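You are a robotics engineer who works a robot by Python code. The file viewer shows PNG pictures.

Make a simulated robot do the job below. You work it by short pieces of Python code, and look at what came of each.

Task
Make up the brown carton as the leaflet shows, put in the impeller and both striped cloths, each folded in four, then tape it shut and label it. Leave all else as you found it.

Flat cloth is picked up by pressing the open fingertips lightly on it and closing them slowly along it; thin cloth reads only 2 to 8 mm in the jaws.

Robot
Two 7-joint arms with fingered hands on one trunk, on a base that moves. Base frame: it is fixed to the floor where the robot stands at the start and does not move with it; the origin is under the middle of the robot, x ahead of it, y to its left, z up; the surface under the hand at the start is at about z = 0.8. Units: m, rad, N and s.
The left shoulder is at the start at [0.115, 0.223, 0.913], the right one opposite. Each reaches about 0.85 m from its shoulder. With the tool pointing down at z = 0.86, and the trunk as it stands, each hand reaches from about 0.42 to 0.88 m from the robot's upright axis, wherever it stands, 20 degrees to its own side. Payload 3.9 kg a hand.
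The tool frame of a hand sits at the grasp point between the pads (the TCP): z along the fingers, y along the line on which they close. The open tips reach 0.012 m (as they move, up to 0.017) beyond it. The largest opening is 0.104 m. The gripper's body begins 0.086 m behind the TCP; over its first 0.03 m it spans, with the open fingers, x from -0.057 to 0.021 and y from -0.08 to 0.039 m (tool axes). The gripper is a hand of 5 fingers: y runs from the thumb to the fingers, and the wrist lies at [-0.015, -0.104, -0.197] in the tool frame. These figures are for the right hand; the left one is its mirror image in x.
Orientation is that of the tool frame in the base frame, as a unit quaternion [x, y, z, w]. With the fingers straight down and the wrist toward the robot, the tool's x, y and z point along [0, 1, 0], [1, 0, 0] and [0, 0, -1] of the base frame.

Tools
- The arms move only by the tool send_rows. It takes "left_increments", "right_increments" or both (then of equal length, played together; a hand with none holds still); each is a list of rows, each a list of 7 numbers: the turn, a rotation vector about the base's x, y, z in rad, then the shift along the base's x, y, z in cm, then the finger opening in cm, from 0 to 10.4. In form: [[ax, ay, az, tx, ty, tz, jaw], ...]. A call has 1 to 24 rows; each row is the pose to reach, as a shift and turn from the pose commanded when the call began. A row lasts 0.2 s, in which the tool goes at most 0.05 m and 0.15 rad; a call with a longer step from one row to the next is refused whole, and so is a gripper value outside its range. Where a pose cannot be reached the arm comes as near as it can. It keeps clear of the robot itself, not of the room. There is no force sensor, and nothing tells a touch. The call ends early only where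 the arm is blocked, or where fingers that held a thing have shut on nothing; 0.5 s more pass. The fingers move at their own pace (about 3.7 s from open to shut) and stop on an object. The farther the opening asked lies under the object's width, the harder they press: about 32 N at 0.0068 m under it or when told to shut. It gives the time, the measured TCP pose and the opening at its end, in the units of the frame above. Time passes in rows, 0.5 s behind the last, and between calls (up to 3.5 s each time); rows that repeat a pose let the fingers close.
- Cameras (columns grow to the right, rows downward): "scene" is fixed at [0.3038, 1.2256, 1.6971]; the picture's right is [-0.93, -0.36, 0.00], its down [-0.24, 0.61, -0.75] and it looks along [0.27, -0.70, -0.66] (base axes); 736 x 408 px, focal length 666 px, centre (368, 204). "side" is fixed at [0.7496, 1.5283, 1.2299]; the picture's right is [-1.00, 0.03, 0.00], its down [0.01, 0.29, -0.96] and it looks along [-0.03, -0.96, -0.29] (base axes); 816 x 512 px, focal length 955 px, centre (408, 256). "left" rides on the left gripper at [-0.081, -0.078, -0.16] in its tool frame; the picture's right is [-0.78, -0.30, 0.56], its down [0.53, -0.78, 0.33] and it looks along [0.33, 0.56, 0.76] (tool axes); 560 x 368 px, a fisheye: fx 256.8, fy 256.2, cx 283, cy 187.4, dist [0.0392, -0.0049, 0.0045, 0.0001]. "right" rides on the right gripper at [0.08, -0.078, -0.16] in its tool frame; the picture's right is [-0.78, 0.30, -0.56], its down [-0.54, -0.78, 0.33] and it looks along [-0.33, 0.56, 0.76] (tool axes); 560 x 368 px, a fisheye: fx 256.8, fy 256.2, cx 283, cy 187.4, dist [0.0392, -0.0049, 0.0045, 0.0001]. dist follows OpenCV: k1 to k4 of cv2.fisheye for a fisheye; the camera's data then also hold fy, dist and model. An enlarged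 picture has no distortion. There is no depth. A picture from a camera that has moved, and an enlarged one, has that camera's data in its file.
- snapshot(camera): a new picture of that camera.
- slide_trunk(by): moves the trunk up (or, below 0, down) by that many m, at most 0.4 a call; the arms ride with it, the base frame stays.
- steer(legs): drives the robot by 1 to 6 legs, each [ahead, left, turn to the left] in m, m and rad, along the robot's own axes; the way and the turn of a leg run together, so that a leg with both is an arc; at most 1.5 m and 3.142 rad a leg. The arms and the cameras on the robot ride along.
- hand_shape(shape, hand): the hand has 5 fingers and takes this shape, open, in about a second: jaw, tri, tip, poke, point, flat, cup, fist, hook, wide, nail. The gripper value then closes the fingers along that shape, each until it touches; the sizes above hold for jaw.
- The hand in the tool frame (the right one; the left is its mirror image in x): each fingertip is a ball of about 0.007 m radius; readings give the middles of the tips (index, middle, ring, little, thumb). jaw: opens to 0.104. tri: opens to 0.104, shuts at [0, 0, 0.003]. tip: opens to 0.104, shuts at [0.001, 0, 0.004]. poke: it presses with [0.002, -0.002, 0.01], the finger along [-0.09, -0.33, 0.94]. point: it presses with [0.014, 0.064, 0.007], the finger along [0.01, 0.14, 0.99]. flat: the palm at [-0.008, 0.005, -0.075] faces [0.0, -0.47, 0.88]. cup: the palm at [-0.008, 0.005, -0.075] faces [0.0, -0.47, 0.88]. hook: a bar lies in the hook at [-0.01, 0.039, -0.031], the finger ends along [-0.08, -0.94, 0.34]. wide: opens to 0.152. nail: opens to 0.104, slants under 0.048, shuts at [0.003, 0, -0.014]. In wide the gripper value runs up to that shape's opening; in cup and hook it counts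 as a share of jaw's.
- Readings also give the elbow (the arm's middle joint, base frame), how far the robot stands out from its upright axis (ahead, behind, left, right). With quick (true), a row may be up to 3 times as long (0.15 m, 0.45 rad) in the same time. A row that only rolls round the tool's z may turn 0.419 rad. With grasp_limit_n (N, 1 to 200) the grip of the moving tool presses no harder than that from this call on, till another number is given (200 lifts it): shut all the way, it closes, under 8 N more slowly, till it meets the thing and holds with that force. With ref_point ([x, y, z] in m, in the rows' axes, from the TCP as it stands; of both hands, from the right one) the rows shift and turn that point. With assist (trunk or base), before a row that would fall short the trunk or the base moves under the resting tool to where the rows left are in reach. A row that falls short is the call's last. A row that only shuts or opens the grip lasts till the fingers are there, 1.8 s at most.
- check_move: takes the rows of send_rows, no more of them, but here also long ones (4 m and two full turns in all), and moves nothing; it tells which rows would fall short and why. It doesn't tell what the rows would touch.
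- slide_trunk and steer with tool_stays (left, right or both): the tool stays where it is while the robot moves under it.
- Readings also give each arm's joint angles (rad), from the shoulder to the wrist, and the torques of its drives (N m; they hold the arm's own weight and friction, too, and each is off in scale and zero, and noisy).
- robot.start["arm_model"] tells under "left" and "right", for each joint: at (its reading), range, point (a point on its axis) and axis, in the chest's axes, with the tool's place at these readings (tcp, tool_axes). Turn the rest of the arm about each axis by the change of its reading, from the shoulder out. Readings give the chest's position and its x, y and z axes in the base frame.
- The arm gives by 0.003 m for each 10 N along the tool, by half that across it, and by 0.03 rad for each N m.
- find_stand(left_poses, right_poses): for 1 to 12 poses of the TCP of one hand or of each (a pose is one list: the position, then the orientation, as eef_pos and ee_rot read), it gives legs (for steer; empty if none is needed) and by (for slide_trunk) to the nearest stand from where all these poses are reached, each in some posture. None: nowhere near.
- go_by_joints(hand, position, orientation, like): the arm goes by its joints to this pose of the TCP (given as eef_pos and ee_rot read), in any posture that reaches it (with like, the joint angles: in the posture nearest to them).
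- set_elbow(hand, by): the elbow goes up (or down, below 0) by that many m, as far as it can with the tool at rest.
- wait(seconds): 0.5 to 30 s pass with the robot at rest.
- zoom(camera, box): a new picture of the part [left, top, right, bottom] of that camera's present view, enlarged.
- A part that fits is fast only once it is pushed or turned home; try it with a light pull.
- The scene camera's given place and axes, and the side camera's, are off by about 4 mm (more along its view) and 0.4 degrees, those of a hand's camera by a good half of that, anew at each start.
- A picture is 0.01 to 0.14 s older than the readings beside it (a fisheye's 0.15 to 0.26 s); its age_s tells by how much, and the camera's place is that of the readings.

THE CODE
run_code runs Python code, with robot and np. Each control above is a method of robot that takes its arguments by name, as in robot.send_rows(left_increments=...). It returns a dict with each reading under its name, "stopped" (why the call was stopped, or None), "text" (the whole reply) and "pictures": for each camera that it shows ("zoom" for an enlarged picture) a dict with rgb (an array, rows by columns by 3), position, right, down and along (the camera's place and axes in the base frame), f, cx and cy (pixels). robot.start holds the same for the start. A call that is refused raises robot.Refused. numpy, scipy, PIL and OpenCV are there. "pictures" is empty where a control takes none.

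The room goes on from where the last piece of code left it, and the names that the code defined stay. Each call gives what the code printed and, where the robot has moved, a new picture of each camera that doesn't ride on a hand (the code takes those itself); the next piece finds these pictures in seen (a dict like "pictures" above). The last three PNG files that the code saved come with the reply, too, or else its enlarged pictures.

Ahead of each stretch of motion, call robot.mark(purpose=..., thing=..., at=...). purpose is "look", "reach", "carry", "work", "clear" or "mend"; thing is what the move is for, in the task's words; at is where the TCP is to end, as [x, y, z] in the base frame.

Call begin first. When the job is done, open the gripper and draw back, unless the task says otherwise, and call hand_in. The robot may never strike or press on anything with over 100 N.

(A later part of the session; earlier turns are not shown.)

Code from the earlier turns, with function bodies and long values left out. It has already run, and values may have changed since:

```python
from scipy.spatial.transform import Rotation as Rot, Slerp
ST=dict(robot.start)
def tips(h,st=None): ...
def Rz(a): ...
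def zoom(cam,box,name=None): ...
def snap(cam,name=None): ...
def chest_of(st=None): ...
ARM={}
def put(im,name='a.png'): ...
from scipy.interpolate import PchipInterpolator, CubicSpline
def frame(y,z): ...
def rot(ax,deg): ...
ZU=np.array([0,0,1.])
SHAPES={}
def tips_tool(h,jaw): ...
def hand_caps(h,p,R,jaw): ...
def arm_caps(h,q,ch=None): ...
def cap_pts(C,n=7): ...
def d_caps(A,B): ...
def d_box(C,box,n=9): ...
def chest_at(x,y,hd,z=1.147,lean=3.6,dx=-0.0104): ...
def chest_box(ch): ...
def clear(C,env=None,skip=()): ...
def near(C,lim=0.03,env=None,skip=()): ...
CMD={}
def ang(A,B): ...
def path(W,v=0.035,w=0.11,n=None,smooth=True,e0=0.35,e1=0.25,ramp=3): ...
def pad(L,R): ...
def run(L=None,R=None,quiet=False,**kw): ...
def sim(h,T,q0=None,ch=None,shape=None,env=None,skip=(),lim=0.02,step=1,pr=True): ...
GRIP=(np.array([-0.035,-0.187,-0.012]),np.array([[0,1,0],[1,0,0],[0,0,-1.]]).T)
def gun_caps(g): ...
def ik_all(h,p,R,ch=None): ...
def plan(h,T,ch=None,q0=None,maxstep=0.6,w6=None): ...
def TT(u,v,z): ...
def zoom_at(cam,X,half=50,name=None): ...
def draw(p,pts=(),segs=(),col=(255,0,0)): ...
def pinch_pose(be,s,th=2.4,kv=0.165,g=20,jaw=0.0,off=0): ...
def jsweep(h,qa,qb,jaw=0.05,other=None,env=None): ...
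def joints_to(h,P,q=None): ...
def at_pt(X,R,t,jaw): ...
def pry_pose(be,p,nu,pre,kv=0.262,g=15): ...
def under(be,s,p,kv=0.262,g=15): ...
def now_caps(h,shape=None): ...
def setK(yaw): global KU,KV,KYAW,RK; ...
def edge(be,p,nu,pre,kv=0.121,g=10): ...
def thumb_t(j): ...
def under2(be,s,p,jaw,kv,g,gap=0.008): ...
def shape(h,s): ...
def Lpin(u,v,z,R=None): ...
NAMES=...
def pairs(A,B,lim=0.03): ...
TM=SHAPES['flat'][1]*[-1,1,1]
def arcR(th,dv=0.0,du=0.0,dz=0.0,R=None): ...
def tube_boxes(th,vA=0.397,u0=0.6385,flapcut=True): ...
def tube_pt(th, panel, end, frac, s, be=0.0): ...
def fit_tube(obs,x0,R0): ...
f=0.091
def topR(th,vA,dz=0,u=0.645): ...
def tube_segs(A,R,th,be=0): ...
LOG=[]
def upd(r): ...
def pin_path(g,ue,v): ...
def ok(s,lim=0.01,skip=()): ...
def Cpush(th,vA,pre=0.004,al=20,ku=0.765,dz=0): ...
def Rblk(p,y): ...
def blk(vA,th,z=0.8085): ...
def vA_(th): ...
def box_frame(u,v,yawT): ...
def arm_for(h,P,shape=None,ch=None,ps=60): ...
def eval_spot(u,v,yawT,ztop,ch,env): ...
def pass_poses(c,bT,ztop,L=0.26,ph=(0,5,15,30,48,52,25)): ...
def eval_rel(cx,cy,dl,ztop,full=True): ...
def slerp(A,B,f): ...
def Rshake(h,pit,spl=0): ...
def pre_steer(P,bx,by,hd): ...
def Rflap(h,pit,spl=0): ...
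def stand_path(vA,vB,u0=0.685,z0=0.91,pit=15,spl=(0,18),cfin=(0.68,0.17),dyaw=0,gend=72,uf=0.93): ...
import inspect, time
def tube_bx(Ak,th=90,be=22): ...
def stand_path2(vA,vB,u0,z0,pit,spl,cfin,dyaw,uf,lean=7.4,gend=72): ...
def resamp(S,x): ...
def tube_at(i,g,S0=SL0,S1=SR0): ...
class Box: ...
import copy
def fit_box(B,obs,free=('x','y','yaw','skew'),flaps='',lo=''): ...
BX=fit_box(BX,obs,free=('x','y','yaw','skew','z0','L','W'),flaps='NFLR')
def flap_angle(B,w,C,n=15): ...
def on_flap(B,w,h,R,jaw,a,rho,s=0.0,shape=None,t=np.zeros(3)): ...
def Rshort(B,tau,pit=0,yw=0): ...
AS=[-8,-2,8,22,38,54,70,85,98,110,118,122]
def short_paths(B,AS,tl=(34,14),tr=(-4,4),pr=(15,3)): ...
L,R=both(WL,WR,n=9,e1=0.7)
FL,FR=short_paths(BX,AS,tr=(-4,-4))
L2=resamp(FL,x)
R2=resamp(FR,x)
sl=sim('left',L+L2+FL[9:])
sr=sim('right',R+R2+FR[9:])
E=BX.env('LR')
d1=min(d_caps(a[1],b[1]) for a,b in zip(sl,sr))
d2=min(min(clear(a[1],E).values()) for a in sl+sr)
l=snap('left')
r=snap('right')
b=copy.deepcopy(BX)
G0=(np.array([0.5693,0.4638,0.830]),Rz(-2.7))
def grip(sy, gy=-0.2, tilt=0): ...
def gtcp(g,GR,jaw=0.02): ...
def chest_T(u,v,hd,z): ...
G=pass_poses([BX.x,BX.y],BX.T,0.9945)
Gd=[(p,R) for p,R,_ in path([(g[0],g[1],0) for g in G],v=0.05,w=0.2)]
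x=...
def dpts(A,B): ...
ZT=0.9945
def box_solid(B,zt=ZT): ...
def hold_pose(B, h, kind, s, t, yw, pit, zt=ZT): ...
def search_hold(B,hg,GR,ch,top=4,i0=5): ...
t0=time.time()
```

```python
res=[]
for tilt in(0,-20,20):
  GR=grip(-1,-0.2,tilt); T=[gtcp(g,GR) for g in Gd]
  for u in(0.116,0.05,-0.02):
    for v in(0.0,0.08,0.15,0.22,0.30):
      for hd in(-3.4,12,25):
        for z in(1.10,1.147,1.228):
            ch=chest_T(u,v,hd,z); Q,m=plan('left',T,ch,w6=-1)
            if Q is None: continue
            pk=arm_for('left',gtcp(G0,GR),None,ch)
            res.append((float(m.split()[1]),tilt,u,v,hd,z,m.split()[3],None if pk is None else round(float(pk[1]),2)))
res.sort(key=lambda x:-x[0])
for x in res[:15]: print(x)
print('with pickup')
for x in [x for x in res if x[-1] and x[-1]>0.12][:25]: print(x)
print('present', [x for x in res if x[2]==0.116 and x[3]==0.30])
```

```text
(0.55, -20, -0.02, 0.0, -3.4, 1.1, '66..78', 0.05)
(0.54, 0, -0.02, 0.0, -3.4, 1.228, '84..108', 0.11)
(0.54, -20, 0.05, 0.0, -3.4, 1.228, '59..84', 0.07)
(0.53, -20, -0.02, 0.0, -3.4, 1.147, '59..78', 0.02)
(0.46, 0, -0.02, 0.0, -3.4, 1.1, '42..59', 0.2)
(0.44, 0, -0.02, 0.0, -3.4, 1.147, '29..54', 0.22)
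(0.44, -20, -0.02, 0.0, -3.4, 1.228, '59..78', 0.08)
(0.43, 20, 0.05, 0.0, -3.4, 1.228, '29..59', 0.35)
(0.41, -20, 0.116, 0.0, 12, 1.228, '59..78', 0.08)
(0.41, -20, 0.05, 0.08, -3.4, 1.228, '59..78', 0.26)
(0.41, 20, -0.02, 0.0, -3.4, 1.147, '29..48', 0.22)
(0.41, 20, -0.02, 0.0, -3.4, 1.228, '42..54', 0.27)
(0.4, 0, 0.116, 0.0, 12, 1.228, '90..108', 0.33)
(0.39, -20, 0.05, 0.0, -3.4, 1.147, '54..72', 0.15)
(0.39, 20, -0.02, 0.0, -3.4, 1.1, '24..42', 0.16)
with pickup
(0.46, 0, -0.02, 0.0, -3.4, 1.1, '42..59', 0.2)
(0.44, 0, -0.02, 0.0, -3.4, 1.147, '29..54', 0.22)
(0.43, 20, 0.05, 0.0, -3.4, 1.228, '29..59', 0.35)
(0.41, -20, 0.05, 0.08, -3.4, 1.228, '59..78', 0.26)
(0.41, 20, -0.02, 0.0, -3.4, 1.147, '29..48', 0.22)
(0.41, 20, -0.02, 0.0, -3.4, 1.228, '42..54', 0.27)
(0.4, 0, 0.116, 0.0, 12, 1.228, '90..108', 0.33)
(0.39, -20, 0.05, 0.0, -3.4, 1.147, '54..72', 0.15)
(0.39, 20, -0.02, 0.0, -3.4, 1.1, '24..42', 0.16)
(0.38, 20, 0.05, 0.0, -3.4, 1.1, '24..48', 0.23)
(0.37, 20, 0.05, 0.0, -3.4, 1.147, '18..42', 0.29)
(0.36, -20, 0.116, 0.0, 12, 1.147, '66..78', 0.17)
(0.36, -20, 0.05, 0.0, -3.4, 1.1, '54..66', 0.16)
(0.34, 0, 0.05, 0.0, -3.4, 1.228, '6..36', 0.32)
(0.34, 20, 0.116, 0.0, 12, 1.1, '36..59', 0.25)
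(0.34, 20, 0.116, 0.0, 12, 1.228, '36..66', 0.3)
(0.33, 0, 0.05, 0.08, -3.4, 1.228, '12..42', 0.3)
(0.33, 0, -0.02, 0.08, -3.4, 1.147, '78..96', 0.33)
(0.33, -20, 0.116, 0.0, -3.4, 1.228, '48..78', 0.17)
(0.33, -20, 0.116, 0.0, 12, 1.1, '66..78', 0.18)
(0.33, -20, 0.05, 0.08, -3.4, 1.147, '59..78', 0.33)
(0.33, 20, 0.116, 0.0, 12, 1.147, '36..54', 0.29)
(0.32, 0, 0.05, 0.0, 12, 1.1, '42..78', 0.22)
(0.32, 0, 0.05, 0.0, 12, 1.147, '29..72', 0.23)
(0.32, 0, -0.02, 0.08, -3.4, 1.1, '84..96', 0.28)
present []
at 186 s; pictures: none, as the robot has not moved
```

```python
GN=NAMES+['roller','handle']+['roll']*8
def hold_pose2(B,h,kind,s,t,yw,pit,roll=0,zt=None):
    zt=zt or ZT; R=Rz(yw)@rot(B.S,roll)@rot(B.T,-pit)@frame(B.S,-ZU); tp=tips_tool(h,'flat' if kind=='flat' else 0.0); k=(tp@R.T)[:,2].argmin()
    return at_pt(B.P(s,t,zt+0.008),R,tp[k],0.104 if kind=='flat' else 0.0)
def search2(B,hg,GR,ch,cands,idx,top=5):
    hh='left' if hg=='right' else 'right'; T=[gtcp(g,GR) for g in Gd]; Q,m=plan(hg,T,ch,w6=-1)
    if Q is None: return print(m)
    RC=[hand_caps(hg,*t)+arm_caps(hg,q,ch)+gun_caps(g) for t,q,g in zip(T,Q,Gd)]; RC=[RC[i] for i in idx]
    RP=np.vstack([cap_pts(C,5) for C in RC]); out=[]
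    for kind,pit,s,t,yw,roll in cands:
        P=hold_pose2(B,hh,kind,s,t,yw,pit,roll); C=hand_caps(hh,P[0],P[1],'flat' if kind=='flat' else 0.0)
        if dpts(cap_pts(C,4),RP)<0.01 or d_box(C[10:],box_solid(B))<0.008: continue
        sol=ik_all(hh,P[0],P[1],ch)
        if sol is None: continue
        Qs,ms,el,ps=sol; best=None
        for k in np.where((Qs[:,5]<0)&(ms>0.2)&(ps>20)&(ps<110))[0][::2]:
            A=C+arm_caps(hh,Qs[k],ch); d=min(dpts(cap_pts(A,5),RP),min(clear(A).values()))
            if best is None or d>best[0]: best=(round(float(d),3),kind,pit,s,t,yw,roll,int(ps[k]),round(float(ms[k]),2),A)
        if best: out.append(best)
    out.sort(key=lambda x:-x[0]); print(m)
    for o in out[:top]:
        A=o[-1]; w=min((dpts(cap_pts([a],5),cap_pts([b],5)),NAMES[i],GN[j],k) for k,C in enumerate(RC) for i,a in enumerate(A) for j,b in enumerate(C) if np.linalg.norm(a[0]-b[0])<0.5)
        print('  ',o[:-1],round(w[0],3),w[1:],near(A,0.05))
import itertools
c1=[(k,p,0.075,t,yw,ro) for (k,p) in(('flat',24),('jaw',15),('jaw',30),('jaw',45)) for t in(0.04,0.08,0.115) for yw in(-90,-100,-110,-120,-130) for ro in(-25,0,25)]
for sy,u,v,z in((1,0.116,0.302,1.147),(-1,0.116,0.302,1.228),(-1,0.116,0.40,1.228)):
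    print('right',sy,u,v,z); search2(BX,'right',grip(sy,-0.19),chest_T(u,v,-3.4,z),c1,range(5,14))
c2=[(k,p,s,t,yw,0) for (k,p,s) in(('flat',24,0.02),('jaw',45,0)) for t in(-0.06,-0.02,0.03,0.08) for yw in range(-40,101,15)]
for tilt,u,v,hd,z in((0,0.116,0,12,1.228),(-20,0.05,0.08,-3.4,1.228),(0,-0.02,0,-3.4,1.147),(20,0.05,0,-3.4,1.228)):
    print('left start',tilt,u,v,hd,z); search2(BX,'left',grip(-1,-0.22,tilt),chest_T(u,v,hd,z),c2,range(0,5),3)
print([BX.inv(g[0]).round(3) for g in Gd])
```

```text
right 1 0.116 0.302 1.147
margin 0.34 swivel 18..54
   (0.037, 'flat', 24, 0.075, 0.115, -100, 25, 36, 0.84) 0.037 ('cam', 'idx2', 4) {'leaflet': 0.045, 'gunroll': 0.048}
   (0.031, 'flat', 24, 0.075, 0.04, -110, 25, 96, 0.26) 0.033 ('fore', 'handle', 4) {'leaflet': 0.031}
   (0.029, 'jaw', 30, 0.075, 0.08, -120, 0, 36, 0.59) 0.029 ('idx2', 'roller', 1) {'leaflet': 0.033}
   (0.026, 'jaw', 45, 0.075, 0.04, -110, -25, 36, 0.57) 0.032 ('fore', 'ring2', 4) {'leaflet': 0.026}
   (0.024, 'flat', 24, 0.075, 0.08, -100, 0, 24, 0.64) 0.024 ('th2', 'roller', 2) {'leaflet': 0.028, 'gunroll': 0.025}
right -1 0.116 0.302 1.228
margin 0.41 swivel 48..48
   (0.037, 'flat', 24, 0.075, 0.115, -100, 25, 24, 0.68) 0.037 ('cam', 'th2', 4) {'leaflet': 0.047}
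   (0.024, 'flat', 24, 0.075, 0.08, -100, 0, 24, 0.69) 0.024 ('th2', 'roller', 2) {'leaflet': 0.03}
   (0.024, 'flat', 24, 0.075, 0.08, -100, 25, 24, 0.63) 0.024 ('cam', 'roll', 4) {'leaflet': 0.04}
   (0.024, 'flat', 24, 0.075, 0.115, -100, 0, 96, 0.28) 0.024 ('th2', 'roll', 5) {'leaflet': 0.04}
   (0.02, 'jaw', 15, 0.075, 0.115, -120, 0, 96, 0.35) 0.02 ('idx1', 'roll', 8) {}
right -1 0.116 0.4 1.228
margin 0.40 swivel 54..54
   (0.037, 'flat', 24, 0.075, 0.115, -100, 25, 24, 0.54) 0.037 ('cam', 'th2', 4) {'leaflet': 0.046}
   (0.024, 'flat', 24, 0.075, 0.08, -100, 0, 24, 0.55) 0.024 ('th2', 'roller', 2) {'leaflet': 0.029}
   (0.024, 'flat', 24, 0.075, 0.08, -100, 25, 24, 0.47) 0.024 ('cam', 'roll', 4) {'leaflet': 0.039}
   (0.024, 'flat', 24, 0.075, 0.115, -100, 0, 96, 0.37) 0.024 ('th2', 'roll', 5) {'leaflet': 0.04}
   (0.02, 'jaw', 15, 0.075, 0.115, -120, 0, 96, 0.36) 0.02 ('idx1', 'roll', 8) {}
left start 0 0.116 0 12 1.228
margin 0.33 swivel 18..48
   (-0.015, 'flat', 24, 0.02, 0.08, 20, 0, 24, 0.42) -0.015 ('wrist', 'cam', 0) {}
left start -20 0.05 0.08 -3.4 1.228
margin 0.42 swivel 59..78
left start 0 -0.02 0 -3.4 1.147
margin 0.40 swivel 24..36
left start 20 0.05 0 -3.4 1.228
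margin 0.38 swivel 0..24
   (0.016, 'flat', 24, 0.02, 0.08, 20, 0, 48, 0.21) 0.016 ('lit1', 'roller', 4) {}
   (-0.005, 'flat', 24, 0.02, 0.08, 5, 0, 66, 0.21) -0.005 ('wrist', 'fore', 0) {}
[array([-0.   , -0.143,  0.956]), array([-0.   , -0.143,  0.982]), array([-0.   , -0.124,  1.003]), array([ 0.   , -0.078,  1.007]), array([-0.   , -0.031,  1.007]), array([0.   , 0.016, 1.007]), array([0.   , 0.063, 1.007]), array([0.   , 0.11 , 1.007]), array([-0.   ,  0.137,  0.985]), array([0.   , 0.143, 0.94 ]), array([0.   , 0.143, 0.94 ]), array([0.   , 0.143, 0.94 ]), array([0.   , 0.143, 0.94 ]), array([0.   , 0.143, 0.94 ])]
at 186 s; pictures: none, as the robot has not moved
```

```python
FL2,FR2=short_paths(BX,[105,113,120,124,125],tl=(34,14),tr=(-4,-4))
L=FL2; R=FR2
robot.mark(purpose='work',thing='carton short bottom flaps',at=[float(v) for v in R[-1][0]])
run(L,R)
l0=snap('left'); r0=snap('right')
UL,UR=short_paths(BX,[118,104,88,72],tl=(34,14),tr=(-4,-4))
UL=[(a[0],FL2[-1][1],0.0) for a in UL]; UR=[(a[0],FR2[-1][1],0.0) for a in UR]
UL.append((BX.P(0.0,0.072,1.05),UL[-1][1],0.0)); UR.append((BX.P(0.002,-0.072,1.05),UR[-1][1],0.0))
run(UL,UR)
l=snap('left'); r=snap('right'); b=copy.deepcopy(BX); b.up['L']=b.up['R']=122; b2=copy.deepcopy(BX); b2.up['L']=b2.up['R']=86
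put(np.vstack([np.hstack([draw(l0,segs=b.segs((1,))),draw(r0,segs=b.segs((1,)))]),np.hstack([draw(l,segs=b2.segs((1,))),draw(r,segs=b2.segs((1,)))])]),'a.png')
zd=zoom('side',[280,20,560,290],'z2.png')
```

```text
left p [0.7041 0.0988 0.9676] err mm [-0.5  0.2  1.6] deg [-0.1  0.  -0. ] w 0.0004 q [0.855, 0.223, -0.695, 1.459, 0.955, -1.129, -0.297]
right p [ 0.748  -0.0208  0.9684] err mm [-2.2  0.6  2.8] deg [-0.3  0.  -0.1] w 0.0 q [1.096, 0.026, -0.698, 1.014, 0.054, -1.817, 1.438]
left p [0.7059 0.1071 1.0512] err mm [ 0.2 -0.3  1.2] deg [-0.1  0.2 -0.2] w 0.0 q [0.99, 0.232, -0.651, 1.52, 1.005, -1.286, -0.204]
right p [ 0.749  -0.0301  1.0509] err mm [-1.1 -0.5  0.9] deg [-0.2 -0.1 -0.1] w 0.0 q [1.227, 0.028, -0.648, 1.033, 0.073, -1.941, 1.356]
at 189 s; pictures: scene, side, a.png, z2.png
```

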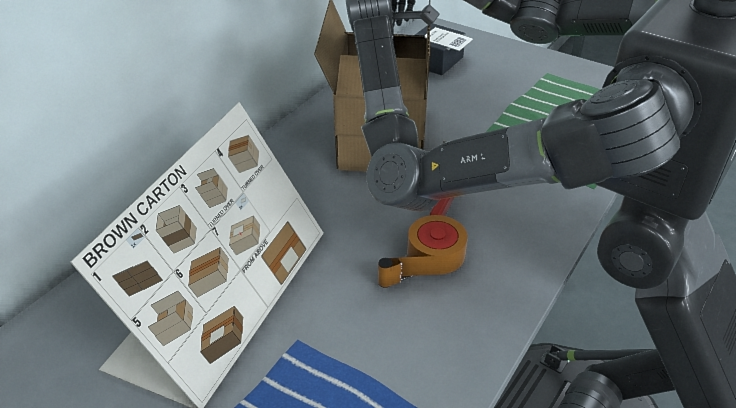

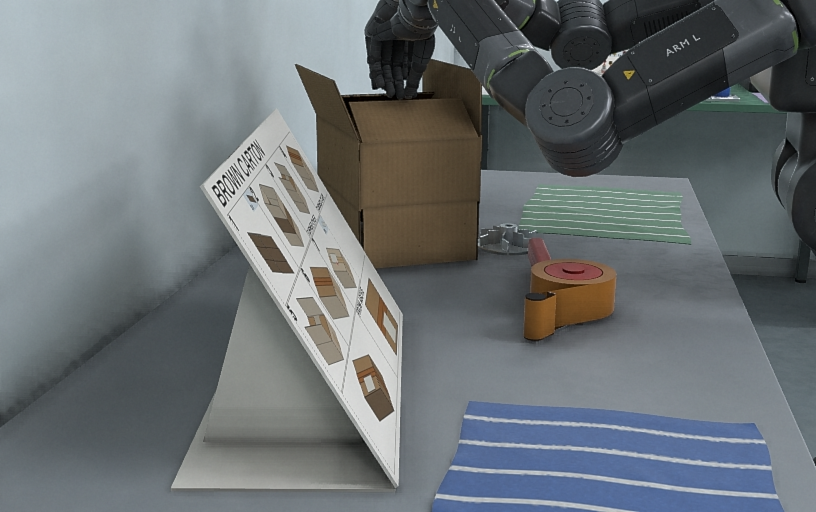

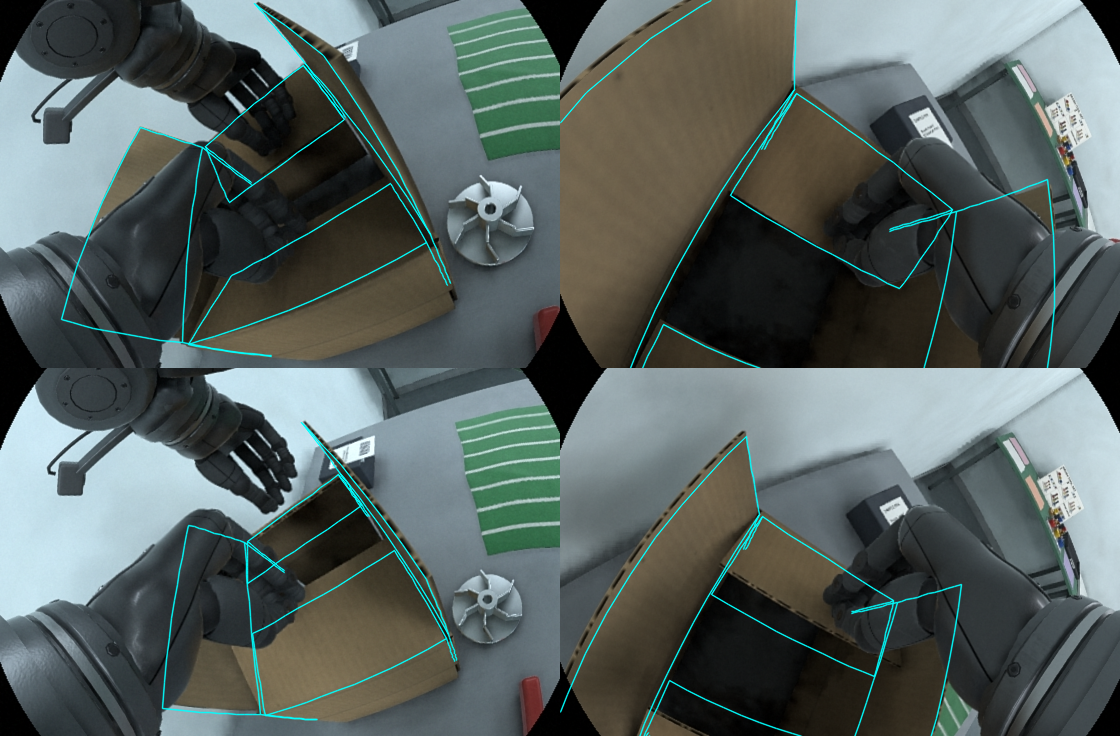

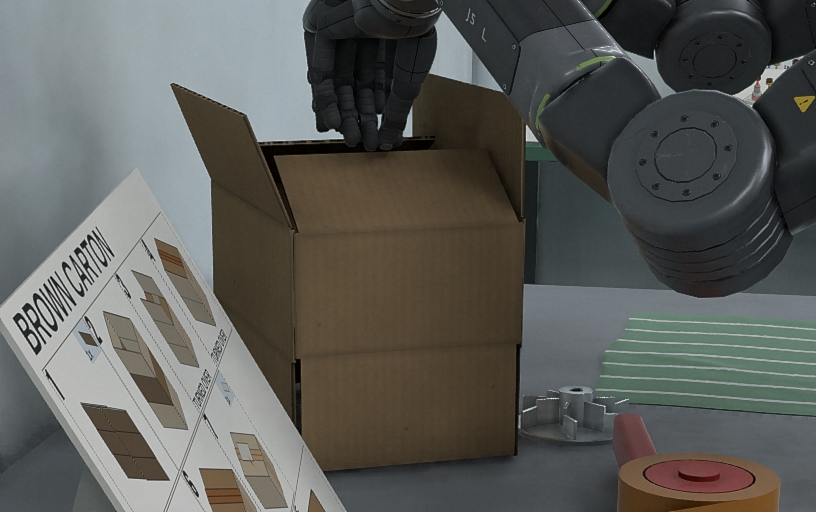

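```python
obs=[(zd,248,114,'F',1,0,f),(zd,171,83,'F',1,1,f),(zd,274,156,'L',1,1,f),(zd,487,150,'L',1,0,f),(zd,434,138,'R',1,0,f),
(zd,514,456,'L',-1,0,f),(zd,301,470,'L',-1,1,f),(zd,296,230,'F',1,0,0),(zd,296,359,'F',-1,0,0),(zd,523,217,'N',1,0,0),(zd,521,344,'N',-1,0,0),(zd,211,178,'F',1,1,0),
(r,184,63,'F',1,1,f),(r,162,196,'R',1,1,f),(r,337,294,'R',1,0,f),(r,199,145,'F',1,1,0),(l,304,54,'N',1,1,f),(l,400,178,'L',1,0,f),(l,190,157,'F',1,1,f)]
BX.up['L']=BX.up['R']=62
BX=fit_box(BX,obs,free=('x','y','yaw','skew'),flaps='NFLR')
print(flap_angle(BX,'L',now_caps('left')),flap_angle(BX,'R',now_caps('right')))
z1=zoom_at('right',BX.pt('R',1,1,0.04),45,'z1.png'); z2=zoom_at('left',BX.pt('L',1,0,0.04),55,'z2.png')
z3=zoom('side',[335,85,395,150],'z3.png')
```

```text
res mm [ 2.   0.7  2.1  0.5  2.3  1.7  2.2  1.3  2.1  0.6  2.2  3.6  1.2  4.2  7.8  2.1  0.4 10.8  3.6]
Box T[0.7037 0.1951] yaw 17.0 skew -3.0 z0 0.8915 L 0.2590 W 0.1790 up {'N': -2.8, 'F': -23.0, 'L': 60.1, 'R': 60.4} lo {'N': 0.0, 'F': 0.0, 'L': 0.0, 'R': 0.0}
(np.float64(54.809651823770736), 'idx2', np.float64(1.0), 0.089) (np.float64(54.175584225137264), 'th2', np.float64(1.0), 0.086)
at 189 s; pictures: z1.png, z2.png, z3.png
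```

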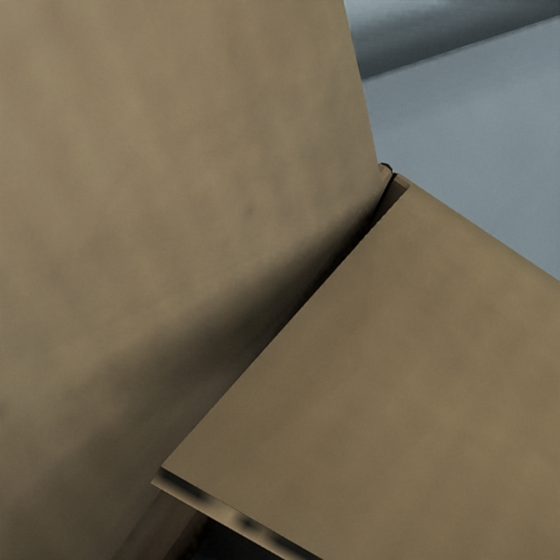

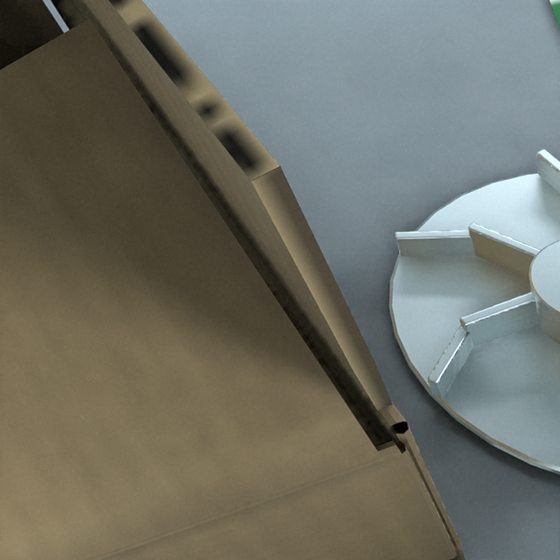

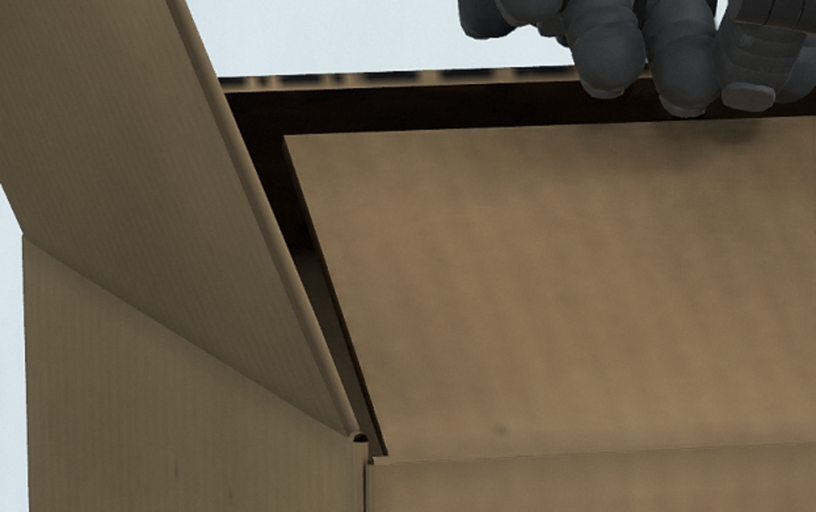

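```python
print({k:v.round(3).tolist() for k,v in SHAPES.items()})
for l_ in LOG[::-1]:
    for h in('left','right'):
        if l_.get(h+'_shape')=='wide': print(h,l_[h+'_width'],l_[h+'_fingertips'])
ch1=chest_T(0.116,0.302,-3.4,1.158)
GR=(np.array([-0.035,-0.187,-0.010]),GRIP[1])
PK=gtcp(G0,GR,0.06); pk=arm_for('right',PK,None,ch1); print('pickup',pk[0].round(2),pk[1])
# carry path of the gun: roller positions and slerp
Gs=pass_poses([BX.x,BX.y],BX.T,ZT)[0]
for yw in(0,-25,-50):
  for t in(0.05,0.10):
    for pit in(0,20):
        R=Rz(yw)@rot(BX.T,-pit)@frame(BX.S,-ZU); P=(BX.P(0,t,ZT+0.011),R,0.104)
        for ps in(60,85):
            a=arm_for('left',P,None,ch1,ps)
            if a is None: print(yw,t,pit,'none'); continue
            up=arm_for('right',(PK[0]+ZU*0.08,PK[1],0.06),None,ch1)
            print(yw,t,pit,ps,'m %.2f'%a[1],pairs(a[2],pk[2],0.2)[:1],pairs(a[2],up[2],0.2)[:1],near(a[2],0.06))
```

```text
{'flat': [[0.012, 0.096, -0.024], [-0.01, 0.107, -0.021], [-0.033, 0.098, -0.024], [-0.055, 0.076, -0.036], [0.04, 0.057, -0.046]], 'jaw': [[0.006, 0.058, 0.003], [-0.011, 0.062, 0.004], [-0.028, 0.066, -0.002], [-0.045, 0.062, -0.023], [0.012, -0.052, 0.004]]}
pickup [ 1.12  0.08 -1.63  1.97  0.42 -1.7   1.58] 0.30516725764010966
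0 0.05 0 60 m 0.34 [(0.115, 'upper', 'wrist')] [(0.058, 'upper', 'cam')] {}
0 0.05 0 85 m 0.34 [(0.115, 'upper', 'wrist')] [(0.058, 'upper', 'cam')] {}
0 0.05 20 60 m 0.30 [(0.092, 'wrist', 'elbow')] [(0.012, 'wrist', 'fore')] {}
0 0.05 20 85 m 0.30 [(0.092, 'wrist', 'elbow')] [(0.012, 'wrist', 'fore')] {}
0 0.1 0 60 m 0.30 [(0.14, 'upper', 'wrist')] [(0.074, 'upper', 'cam')] {}
0 0.1 0 85 m 0.30 [(0.14, 'upper', 'wrist')] [(0.074, 'upper', 'cam')] {}
0 0.1 20 60 m 0.36 [(0.081, 'wrist', 'fore')] [(0.004, 'wrist', 'fore')] {}
0 0.1 20 85 m 0.36 [(0.081, 'wrist', 'fore')] [(0.004, 'wrist', 'fore')] {}
-25 0.05 0 60 m 0.31 [(0.086, 'upper', 'cam')] [(0.022, 'upper', 'cam')] {}
-25 0.05 0 85 m 0.42 [(0.111, 'upper', 'cam')] [(0.044, 'upper', 'cam')] {}
-25 0.05 20 60 m 0.30 [(0.064, 'fore', 'wrist')] [(0.015, 'upper', 'cam')] {}
-25 0.05 20 85 m 0.36 [(0.081, 'fore', 'wrist')] [(0.019, 'wrist', 'fore')] {}
-25 0.1 0 60 m 0.31 [(0.112, 'upper', 'cam')] [(0.055, 'upper', 'cam')] {}
-25 0.1 0 85 m 0.37 [(0.125, 'upper', 'cam')] [(0.066, 'upper', 'cam')] {}
-25 0.1 20 60 m 0.30 [(0.074, 'fore', 'wrist')] [(0.011, 'wrist', 'fore')] {}
-25 0.1 20 85 m 0.30 [(0.074, 'fore', 'wrist')] [(0.011, 'wrist', 'fore')] {}
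-50 0.05 0 60 m 0.46 [(0.071, 'upper', 'cam')] [(0.019, 'upper', 'cam')] {}
-50 0.05 0 85 m 0.66 [(0.123, 'upper', 'cam')] [(0.062, 'upper', 'cam')] {}
-50 0.05 20 60 m 0.63 [(0.067, 'upper', 'cam')] [(0.037, 'upper', 'cam')] {}
-50 0.05 20 85 m 0.75 [(0.098, 'wrist', 'wrist')] [(0.054, 'cam', 'fore')] {}
-50 0.1 0 60 m 0.40 [(0.085, 'upper', 'cam')] [(0.045, 'upper', 'cam')] {}
-50 0.1 0 85 m 0.65 [(0.133, 'th2', 'palm3')] [(0.081, 'upper', 'cam')] {}
-50 0.1 20 60 m 0.58 [(0.075, 'fore', 'wrist')] [(0.037, 'wrist', 'wrist')] {}
-50 0.1 20 85 m 0.58 [(0.074, 'wrist', 'wrist')] [(0.036, 'wrist', 'wrist')] {}
at 189 s; pictures: none, as the robot has not moved
```

```python
def Rnat(B,yw,pit,roll=0): return Rz(yw)@rot(B.S,roll)@rot(B.T,-pit)@frame(B.S,-ZU)
HD=(BX.P(0.032,0,0.992+0.011),Rshort(BX,0,0),0.095)
aL=sim('left',[HD])[0]; bb=copy.deepcopy(BX); bb.up['L']=bb.up['R']=90; print(near(aL[1],0.03,bb.env('N')), flap_angle(BX,'L',aL[1]),flap_angle(BX,'R',aL[1]), min(d_box(aL[1],BX.flap('N',a)) for a in range(0,91,10)))
AN=[-10,-3,8,20,34,48,62,74,84,89]
def n_path(B,t,yw,p0,p1,r0=0.076,r1=0.064):
    return [on_flap(B,'N','right',Rnat(B,yw,p0+(p1-p0)*np.clip(a/90,0,1)),0.0,a,r0+(r1-r0)*np.clip(a/90,0,1),s=-t) for a in AN]
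for t in(0.0,-0.03):
  for yw in(-15,0,15):
    for p0,p1 in((15,38),(30,40)):
        T=n_path(BX,t,yw,p0,p1); Q,m=plan('right',T,w6=-1)
        if Q is None: print(t,yw,p0,p1,m); continue
        C=[hand_caps('right',*a)+arm_caps('right',q) for a,q in zip(T,Q)]
        print(t,yw,p0,p1,m,min(pairs(aL[1],c,0.1)[:1] or [(9,)] for c in C),[flap_angle(BX,'N',C[i])[1::2] for i in(1,5,9)],'F sweep %.3f'%min(d_box(C[-1],BX.flap('F',a)) for a in range(0,91,10)))
```

```text
left n 1 ikerr 0.0000 margin 0.38 q [ 1.28 -0.02 -0.89  0.8   1.1  -1.2  -0.39] {}
{'wF': 0.022, 'F': 0.015, 'L': 0.001, 'R': -0.001} (np.float64(89.31601984405287), 'th2', np.float64(1.0), 0.073) (np.float64(90.40087680553347), 'mid2', np.float64(1.0), 0.077) 0.01736293692507365
0.0 -15 15 38 margin 0.34 swivel 54..54 [(0.029, 'palm1', 'mid1')] [('idx2', 0.091), ('idx2', 0.075), ('th2', 0.057)] F sweep 0.011
0.0 -15 30 40 margin 0.24 swivel 54..54 [(0.032, 'palm1', 'mid1')] [('idx2', 0.09), ('idx2', 0.075), ('th2', 0.058)] F sweep 0.011
0.0 0 15 38 margin 0.40 swivel 54..54 [(0.021, 'palm1', 'ring1')] [('mid2', 0.091), ('idx2', 0.074), ('th2', 0.057)] F sweep 0.012
0.0 0 30 40 margin 0.34 swivel 54..54 [(0.025, 'palm1', 'ring1')] [('mid2', 0.091), ('mid2', 0.075), ('th2', 0.058)] F sweep 0.012
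0.0 15 15 38 margin 0.48 swivel 54..54 [(0.014, 'palm1', 'ring1')] [('ring2', 0.091), ('mid2', 0.075), ('th2', 0.057)] F sweep 0.008
0.0 15 30 40 margin 0.46 swivel 54..54 [(0.018, 'palm1', 'ring1')] [('ring2', 0.091), ('mid2', 0.076), ('th2', 0.058)] F sweep 0.008
-0.03 -15 15 38 margin 0.39 swivel 54..54 [(0.025, 'palm1', 'idx1')] [('idx2', 0.091), ('idx2', 0.075), ('th2', 0.057)] F sweep 0.011
-0.03 -15 30 40 margin 0.30 swivel 54..54 [(0.029, 'palm1', 'idx1')] [('idx2', 0.09), ('idx2', 0.075), ('th2', 0.058)] F sweep 0.011
-0.03 0 15 38 margin 0.47 swivel 54..54 [(0.024, 'palm1', 'mid1')] [('mid2', 0.091), ('idx2', 0.074), ('th2', 0.057)] F sweep 0.012
-0.03 0 30 40 margin 0.41 swivel 54..54 [(0.028, 'palm1', 'mid1')] [('mid2', 0.091), ('mid2', 0.075), ('th2', 0.058)] F sweep 0.012
-0.03 15 15 38 margin 0.56 swivel 54..54 [(0.021, 'palm1', 'mid1')] [('ring2', 0.091), ('mid2', 0.075), ('th2', 0.057)] F sweep 0.008
-0.03 15 30 40 margin 0.55 swivel 54..54 [(0.024, 'idx1', 'ring1')] [('ring2', 0.091), ('mid2', 0.076), ('th2', 0.058)] F sweep 0.008
at 189 s; pictures: none, as the robot has not moved
```

```python
def timed(keys,n=None):
    # keys: list of (row, pose); smooth interpolation on the row axis
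    t=np.array([k[0] for k in keys],float); P=np.array([k[1][0] for k in keys]); J=np.array([k[1][2] for k in keys],float)
    Rs=Rot.from_matrix(np.array([k[1][1] for k in keys])); s=np.arange(1,(n or int(t[-1]))+1).clip(0,t[-1])
    c=np.r_[0,np.cumsum([ang(keys[i+1][1][1],keys[i][1][1])+1e-9 for i in range(len(keys)-1)])]
    def pc(y):
        y=np.asarray(y); return PchipInterpolator(np.r_[t[0]-1,t,t[-1]+1],np.concatenate([y[:1],y,y[-1:]]))(s)
    Rm=Slerp(c,Rs)(np.clip(pc(c),0,c[-1])).as_matrix()
    return [(p,R,j) for p,R,j in zip(pc(P),Rm,np.interp(s,t,J))]
def steps(h,T):
    Q=[CMD[h]]+T; return round(max(np.linalg.norm(a[0]-b[0]) for a,b in zip(Q,Q[1:])),3),round(max(ang(a[1],b[1]) for a,b in zip(Q,Q[1:])),3)
def review(L,R,E=None,shL=None,shR=None,lim=0.02,q0=(None,None),extra=None):
    L,R=pad(L,R); n=len(L or R)
    sl=sim('left',L,q0[0],shape=shL,lim=lim) if L else [(None,now_caps('left',shL))]*n
    sr=sim('right',R,q0[1],shape=shR,lim=lim) if R else [(None,now_caps('right',shR))]*n
    if extra: sr=[(a[0],a[1]+e) for a,e in zip(sr,extra)]
    d=[d_caps(a[1],b[1]) for a,b in zip(sl,sr)]; k=int(np.argmin(d))
    w=min((round(float(d_caps([a],[b])),3),NAMES[i],GN[j]) for i,a in enumerate(sl[k][1]) for j,b in enumerate(sr[k][1])); print(' arms',w,'row',k)
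    cb=chest_box(chest_of()); print(' chest %.3f'%min(d_box(a[1][:16]+a[1][19:],cb) for a in sl+sr),'steps',L and steps('left',L),R and steps('right',R))
    if E:
        for h,s in(('left',sl),('right',sr)):
            w={}
            for i,a in enumerate(s):
                for kk,v in near(a[1],lim,E).items():
                    if v<w.get(kk,(9,))[0]: w[kk]=(v,i)
            print(' ',h,w)
    return sl,sr,min(d)
NP=n_path(BX,-0.02,-5,25,40)
cl,cr=CMD['left'],CMD['right']
Rk=[(0,cr),(4,(BX.P(-0.015,-0.075,1.10),slerp(cr[1],NP[0][1],0.15),0)),(9,(BX.P(-0.085,-0.06,1.115),slerp(cr[1],NP[0][1],0.55),0)),(13,(BX.P(-0.135,-0.035,1.10),slerp(cr[1],NP[0][1],0.88),0)),(16,(BX.P(-0.142,-0.022,1.07),NP[0][1],0)),(20,NP[0])]
Rv=Rshort(BX,0,0)
Lk=[(0,cl),(5,(BX.P(0.01,0.075,1.075),cl[1],0.035)),(10,(BX.P(0.025,0.045,1.08),slerp(cl[1],Rv,0.5),0.07)),(14,(BX.P(0.033,0.005,1.065),Rv,0.104)),(17,(BX.P(0.033,0,1.043),Rv,0.104)),(20,(BX.P(0.033,0,1.014),Rv,0.098)),(22,(BX.P(0.033,0,0.999),Rv,0.095))]
L=timed(Lk); R=timed(Rk,22)
sl,sr,d=review(L,R,BX.env())
print([(round(flap_angle(BX,'L',a[1])[0]),flap_angle(BX,'L',a[1])[3],round(flap_angle(BX,'R',a[1])[0]),flap_angle(BX,'R',a[1])[3]) for a in sl[13:]])
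```

```text
left n 22 ikerr 0.0001 margin 0.44 q [ 1.38  0.04 -1.2   0.79  1.38 -1.07 -0.35] {}
right n 22 ikerr 0.0000 margin 0.09 q [ 1.08  1.04 -1.1   2.15  0.71 -0.84  0.77] {}
 arms (0.052, 'palm1', 'wrist') row 0
 chest 0.216 steps (np.float64(0.013), np.float64(0.04)) (np.float64(0.018), np.float64(0.141))
  left {'L': (-0.009, 17), 'R': (-0.009, 18), 'F': (0.013, 21), 'wF': (0.019, 21)}
  right {'R': (0.015, 0), 'N': (0.011, 19)}
[(46, 0.091, -516, 0.091), (51, 0.091, 52, 0.091), (55, 0.089, 58, 0.091), (60, 0.085, 62, 0.087), (66, 0.08, 68, 0.083), (74, 0.076, 75, 0.08), (81, 0.074, 82, 0.078), (88, 0.073, 89, 0.077), (92, 0.073, 93, 0.077)]
at 189 s; pictures: none, as the robot has not moved
```

```python
robot.mark(purpose='work',thing='carton short bottom flaps',at=[float(v) for v in L[-1][0]])
run(L,R); print(ST['left_fingertips'])
l=snap('left'); r=snap('right'); b=copy.deepcopy(BX); b.up['L']=b.up['R']=91
put(np.hstack([draw(l,segs=b.segs((1,))),draw(r,segs=b.segs((1,)))]),'a.png')
```

```text
left p [0.7604 0.0488 1.0003] err mm [-0.3 -1.6  1.3] deg [0.2 0.1 0.2] w 0.0964 q [1.281, -0.017, -0.897, 0.803, 1.107, -1.197, -0.389]
right p [ 0.6128 -0.0111  1.0614] err mm [-0.2 -0.2  1.3] deg [-0.1  0.1 -0.2] w 0.0 q [0.675, 0.801, -0.545, 2.155, 0.731, -1.105, 0.442]
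[[-0.0065, 0.0546, 0.0036], [0.011, 0.0542, 0.0038], [0.0284, 0.0559, -0.0003], [0.0433, 0.0536, -0.0169], [-0.0005, -0.0555, 0.0036]]
at 195 s; pictures: scene, side, a.png
```

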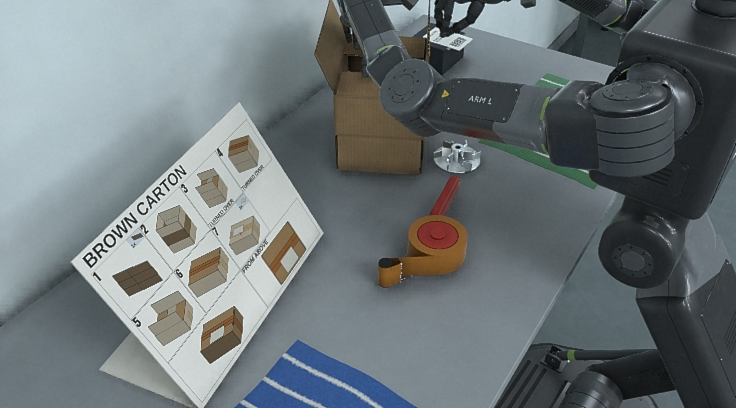

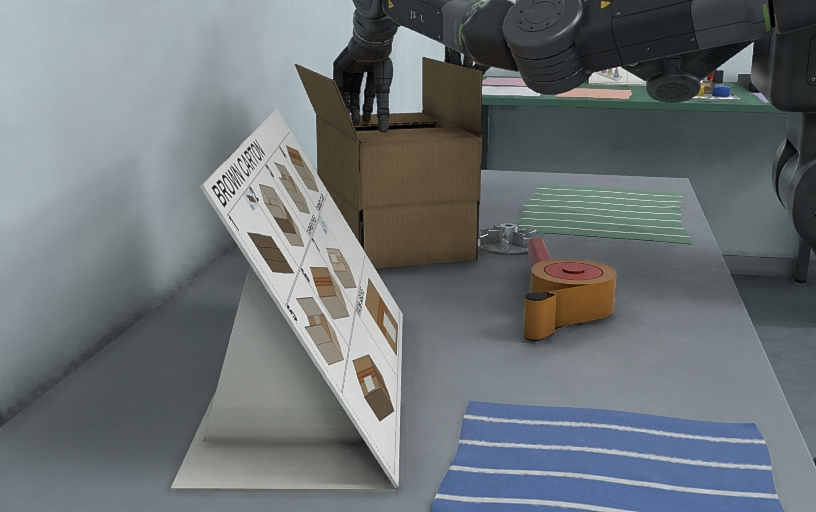

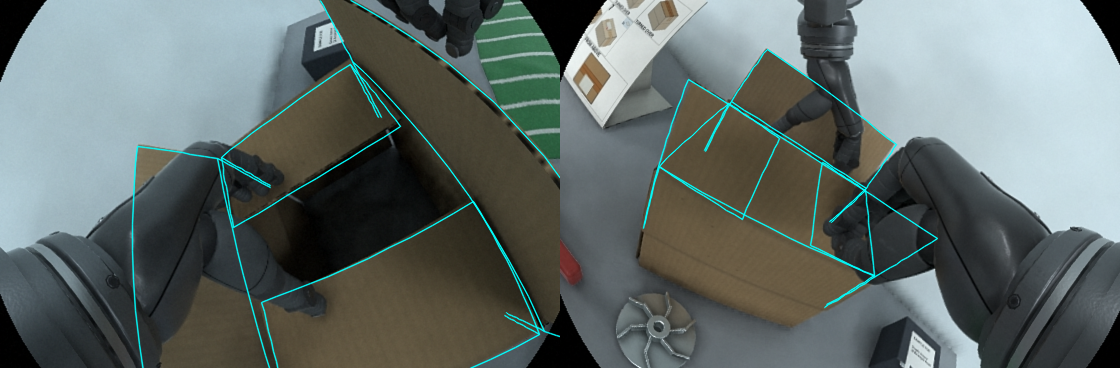

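```python
x=[0.5,1.1,1.7,2.3,2.9,3.5,4.1,4.7,5.3,5.9,6.5,7.1,7.6,8]
R=resamp(NP,x); sl,sr,d=review(None,R); assert d>0.015
robot.mark(purpose='work',thing='carton near long bottom flap',at=[float(v) for v in NP[-1][0]])
run(None,R)
l=snap('left'); r=snap('right'); b=copy.deepcopy(BX); b.up['L']=b.up['R']=91; b.up['N']=83
put(np.hstack([draw(l,segs=b.segs((1,))),draw(r,segs=b.segs((1,)))]),'a.png')
zd=zoom('side',[280,20,560,290],'z2.png')
```

```text
right n 14 ikerr 0.0000 margin 0.38 q [ 0.67  0.64 -0.74  1.85  0.39 -0.64  0.53] {}
 arms (0.027, 'palm1', 'mid1') row 11
 chest 0.225 steps None (np.float64(0.011), np.float64(0.024))
left p [0.7599 0.0492 1.0007] err mm [-0.8 -1.2  1.7] deg [0.1 0.1 0.2] w 0.0944 q [1.279, -0.014, -0.897, 0.81, 1.105, -1.199, -0.384]
right p [0.7052 0.0168 1.0178] err mm [-1.  -0.8  1.4] deg [ 0.1  0.1 -0.1] w 0.0 q [0.59, 0.564, -0.604, 1.866, 0.442, -0.696, 0.368]
at 199 s; pictures: scene, side, a.png, z2.png
```

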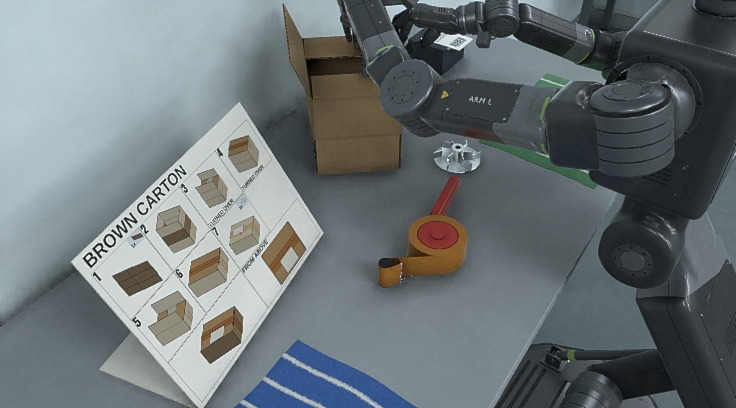

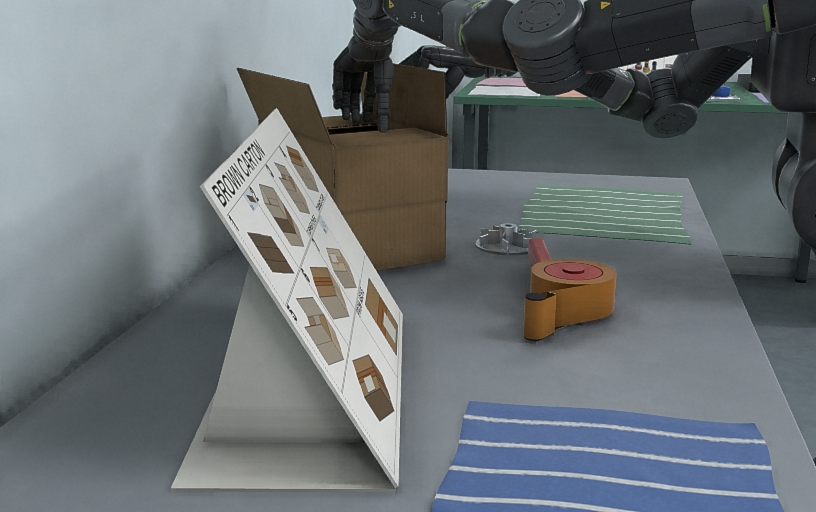

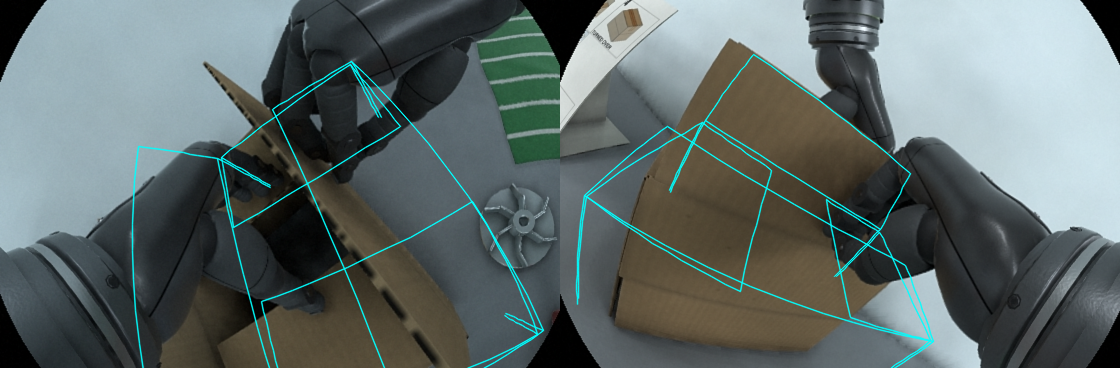

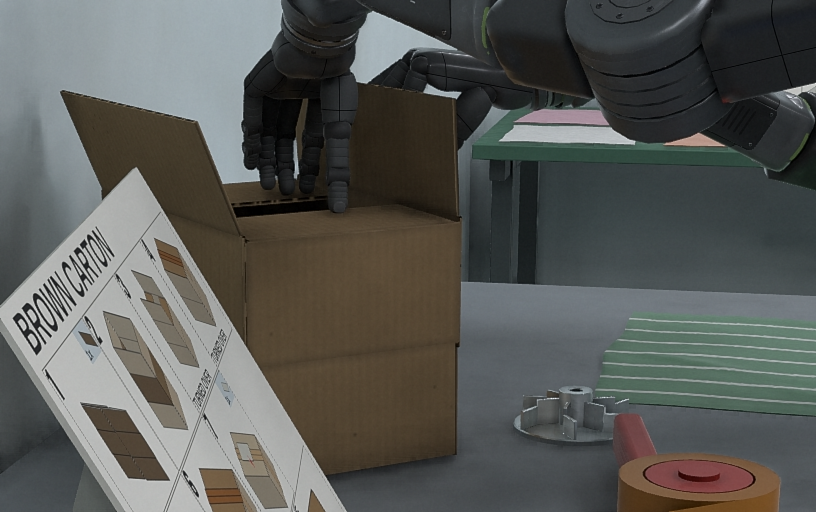

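```python
zs=zoom('scene',[260,0,480,190],'z1.png')
z3=zoom('side',[385,95,465,155],'z3.png')
z4=zoom('side',[300,95,380,155],'z4.png')
print(ST['left_fingertips'],ST['right_fingertips'])
for k in(-4,-3,-2,-1):
    print(LOG[k]['time_s'],np.round(LOG[k]['left_joint torques'],2),np.round(LOG[k]['right_joint torques'],2))
```

```text
[[-0.0058, 0.0533, 0.0035], [0.0125, 0.0527, 0.0042], [0.0284, 0.0559, -0.0003], [0.0433, 0.0536, -0.0169], [0.0011, -0.0525, 0.0031]] [[0.0071, 0.0007, 0.0025], [-0.0112, 0.0023, 0.004], [-0.0265, 0.0169, 0.0], [-0.0426, 0.0057, -0.0122], [-0.0027, -0.0061, 0.0]]
187.5 [14.85 -1.89  4.41  4.1   0.26  0.28  0.1 ] [16.57 -1.18  2.69  3.16 -0.5   0.49  0.18]
189.4 [17.15 -2.59  5.55  4.27  0.22  0.88  0.05] [18.49 -1.08  2.86  4.46 -0.68  0.2   0.16]
195.2 [18.42 -2.2   4.22  3.35 -0.01  0.46  0.03] [11.61  4.46  5.35  2.51 -0.33  1.02  0.13]
198.5 [18.41 -3.11  4.25  3.78  0.38  0.35  0.09] [12.98  2.42  4.53  4.46 -0.05  1.13  0.15]
at 199 s; pictures: z1.png, z3.png, z4.png
```

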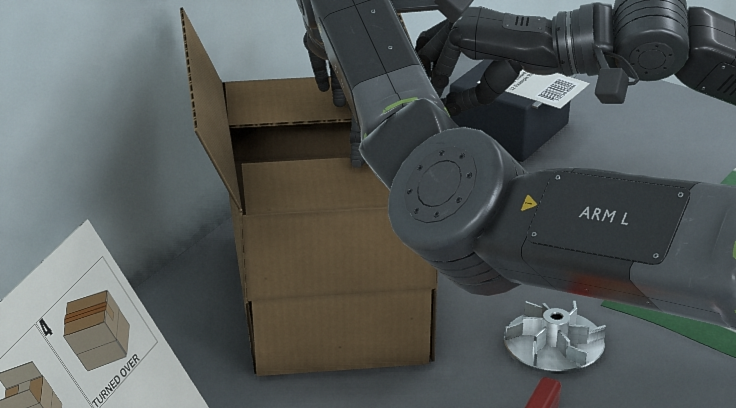

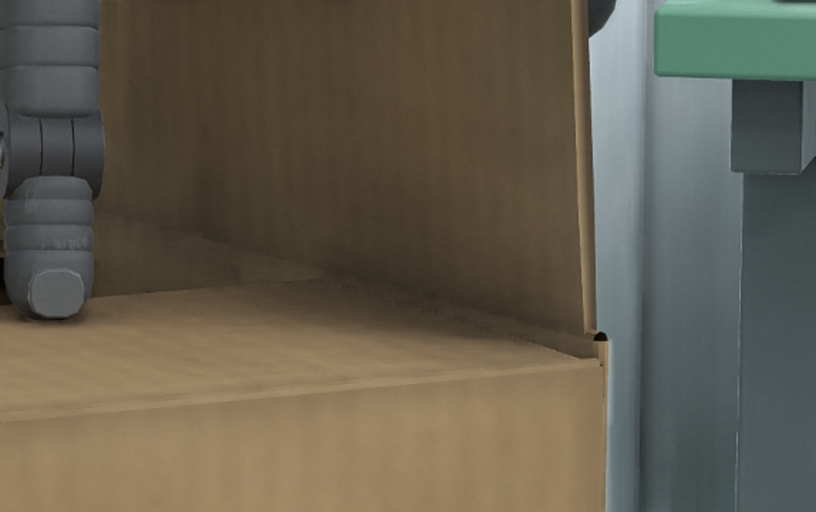

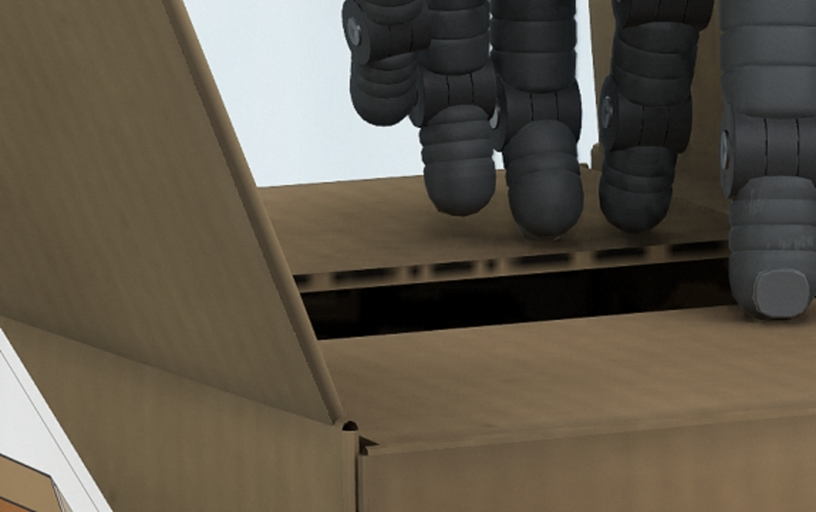

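```python
BX0=copy.deepcopy(BX)
obs=[(zd,197,122,'F',1,0,f),(zd,61,90,'F',1,1,f),(zd,455,99,'N',1,0,f),(zd,455,454,'L',-1,0,f),(zd,242,237,'F',1,0,0),(zd,458,217,'N',1,0,0),(zd,458,345,'N',-1,0,0),
(zs,195,129,'F',1,0,f),(zs,182,8,'F',1,1,f),(zs,242,163,'L',1,1,f),(zs,230,126,'R',1,1,f),(zs,257,375,'L',-1,1,f),(zs,430,361,'L',-1,0,f),(zs,248,302,'F',-1,0,0),(zs,435,288,'N',-1,0,0),(zs,223,81,'F',1,1,0),
(l,204,62,'N',1,1,f),(r,169,39,'N',1,0,f),(r,55,325,'N',-1,0,f),(r,255,347,'N',-1,1,f)]
B1=copy.deepcopy(BX); B1.up.update(L=90,R=90); B1.x+=0.05
B1=fit_box(B1,obs,free=('x','y','yaw','skew'),flaps='NFLR')
print('shift',BX0.inv([B1.x,B1.y,0]),'left tips',B1.inv(tips('left')),'right tips',B1.inv(tips('right')))
put(draw(zs,segs=B1.segs()),'z1.png')
```

```text
res mm [ 1.4  1.7  1.8  2.9  3.   0.9  2.1  3.5  0.3  0.7  0.2  1.8  1.7  2.   1.8  0.3  1.8  1.5  5.2 11.9]
Box T[0.7652 0.2348] yaw 29.6 skew -2.1 z0 0.8915 L 0.2590 W 0.1790 up {'N': 0.9, 'F': -23.5, 'L': 89.6, 'R': 90.6} lo {'N': 0.0, 'F': 0.0, 'L': 0.0, 'R': 0.0}
shift [0.073  0.0045 0.    ] left tips [[-0.0584 -0.0472  0.9971]
 [-0.0404 -0.0505  0.9964]
 [-0.0255 -0.057   1.0008]
 [-0.0104 -0.058   1.0174]
 [-0.0291  0.0547  0.9977]] right tips [[-0.1007  0.0086  1.0163]
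 [-0.1042 -0.0095  1.0161]
 [-0.1004 -0.0268  1.0284]
 [-0.1209 -0.0372  1.0308]
 [-0.1102  0.0013  1.014 ]]
at 199 s; pictures: z1.png
```

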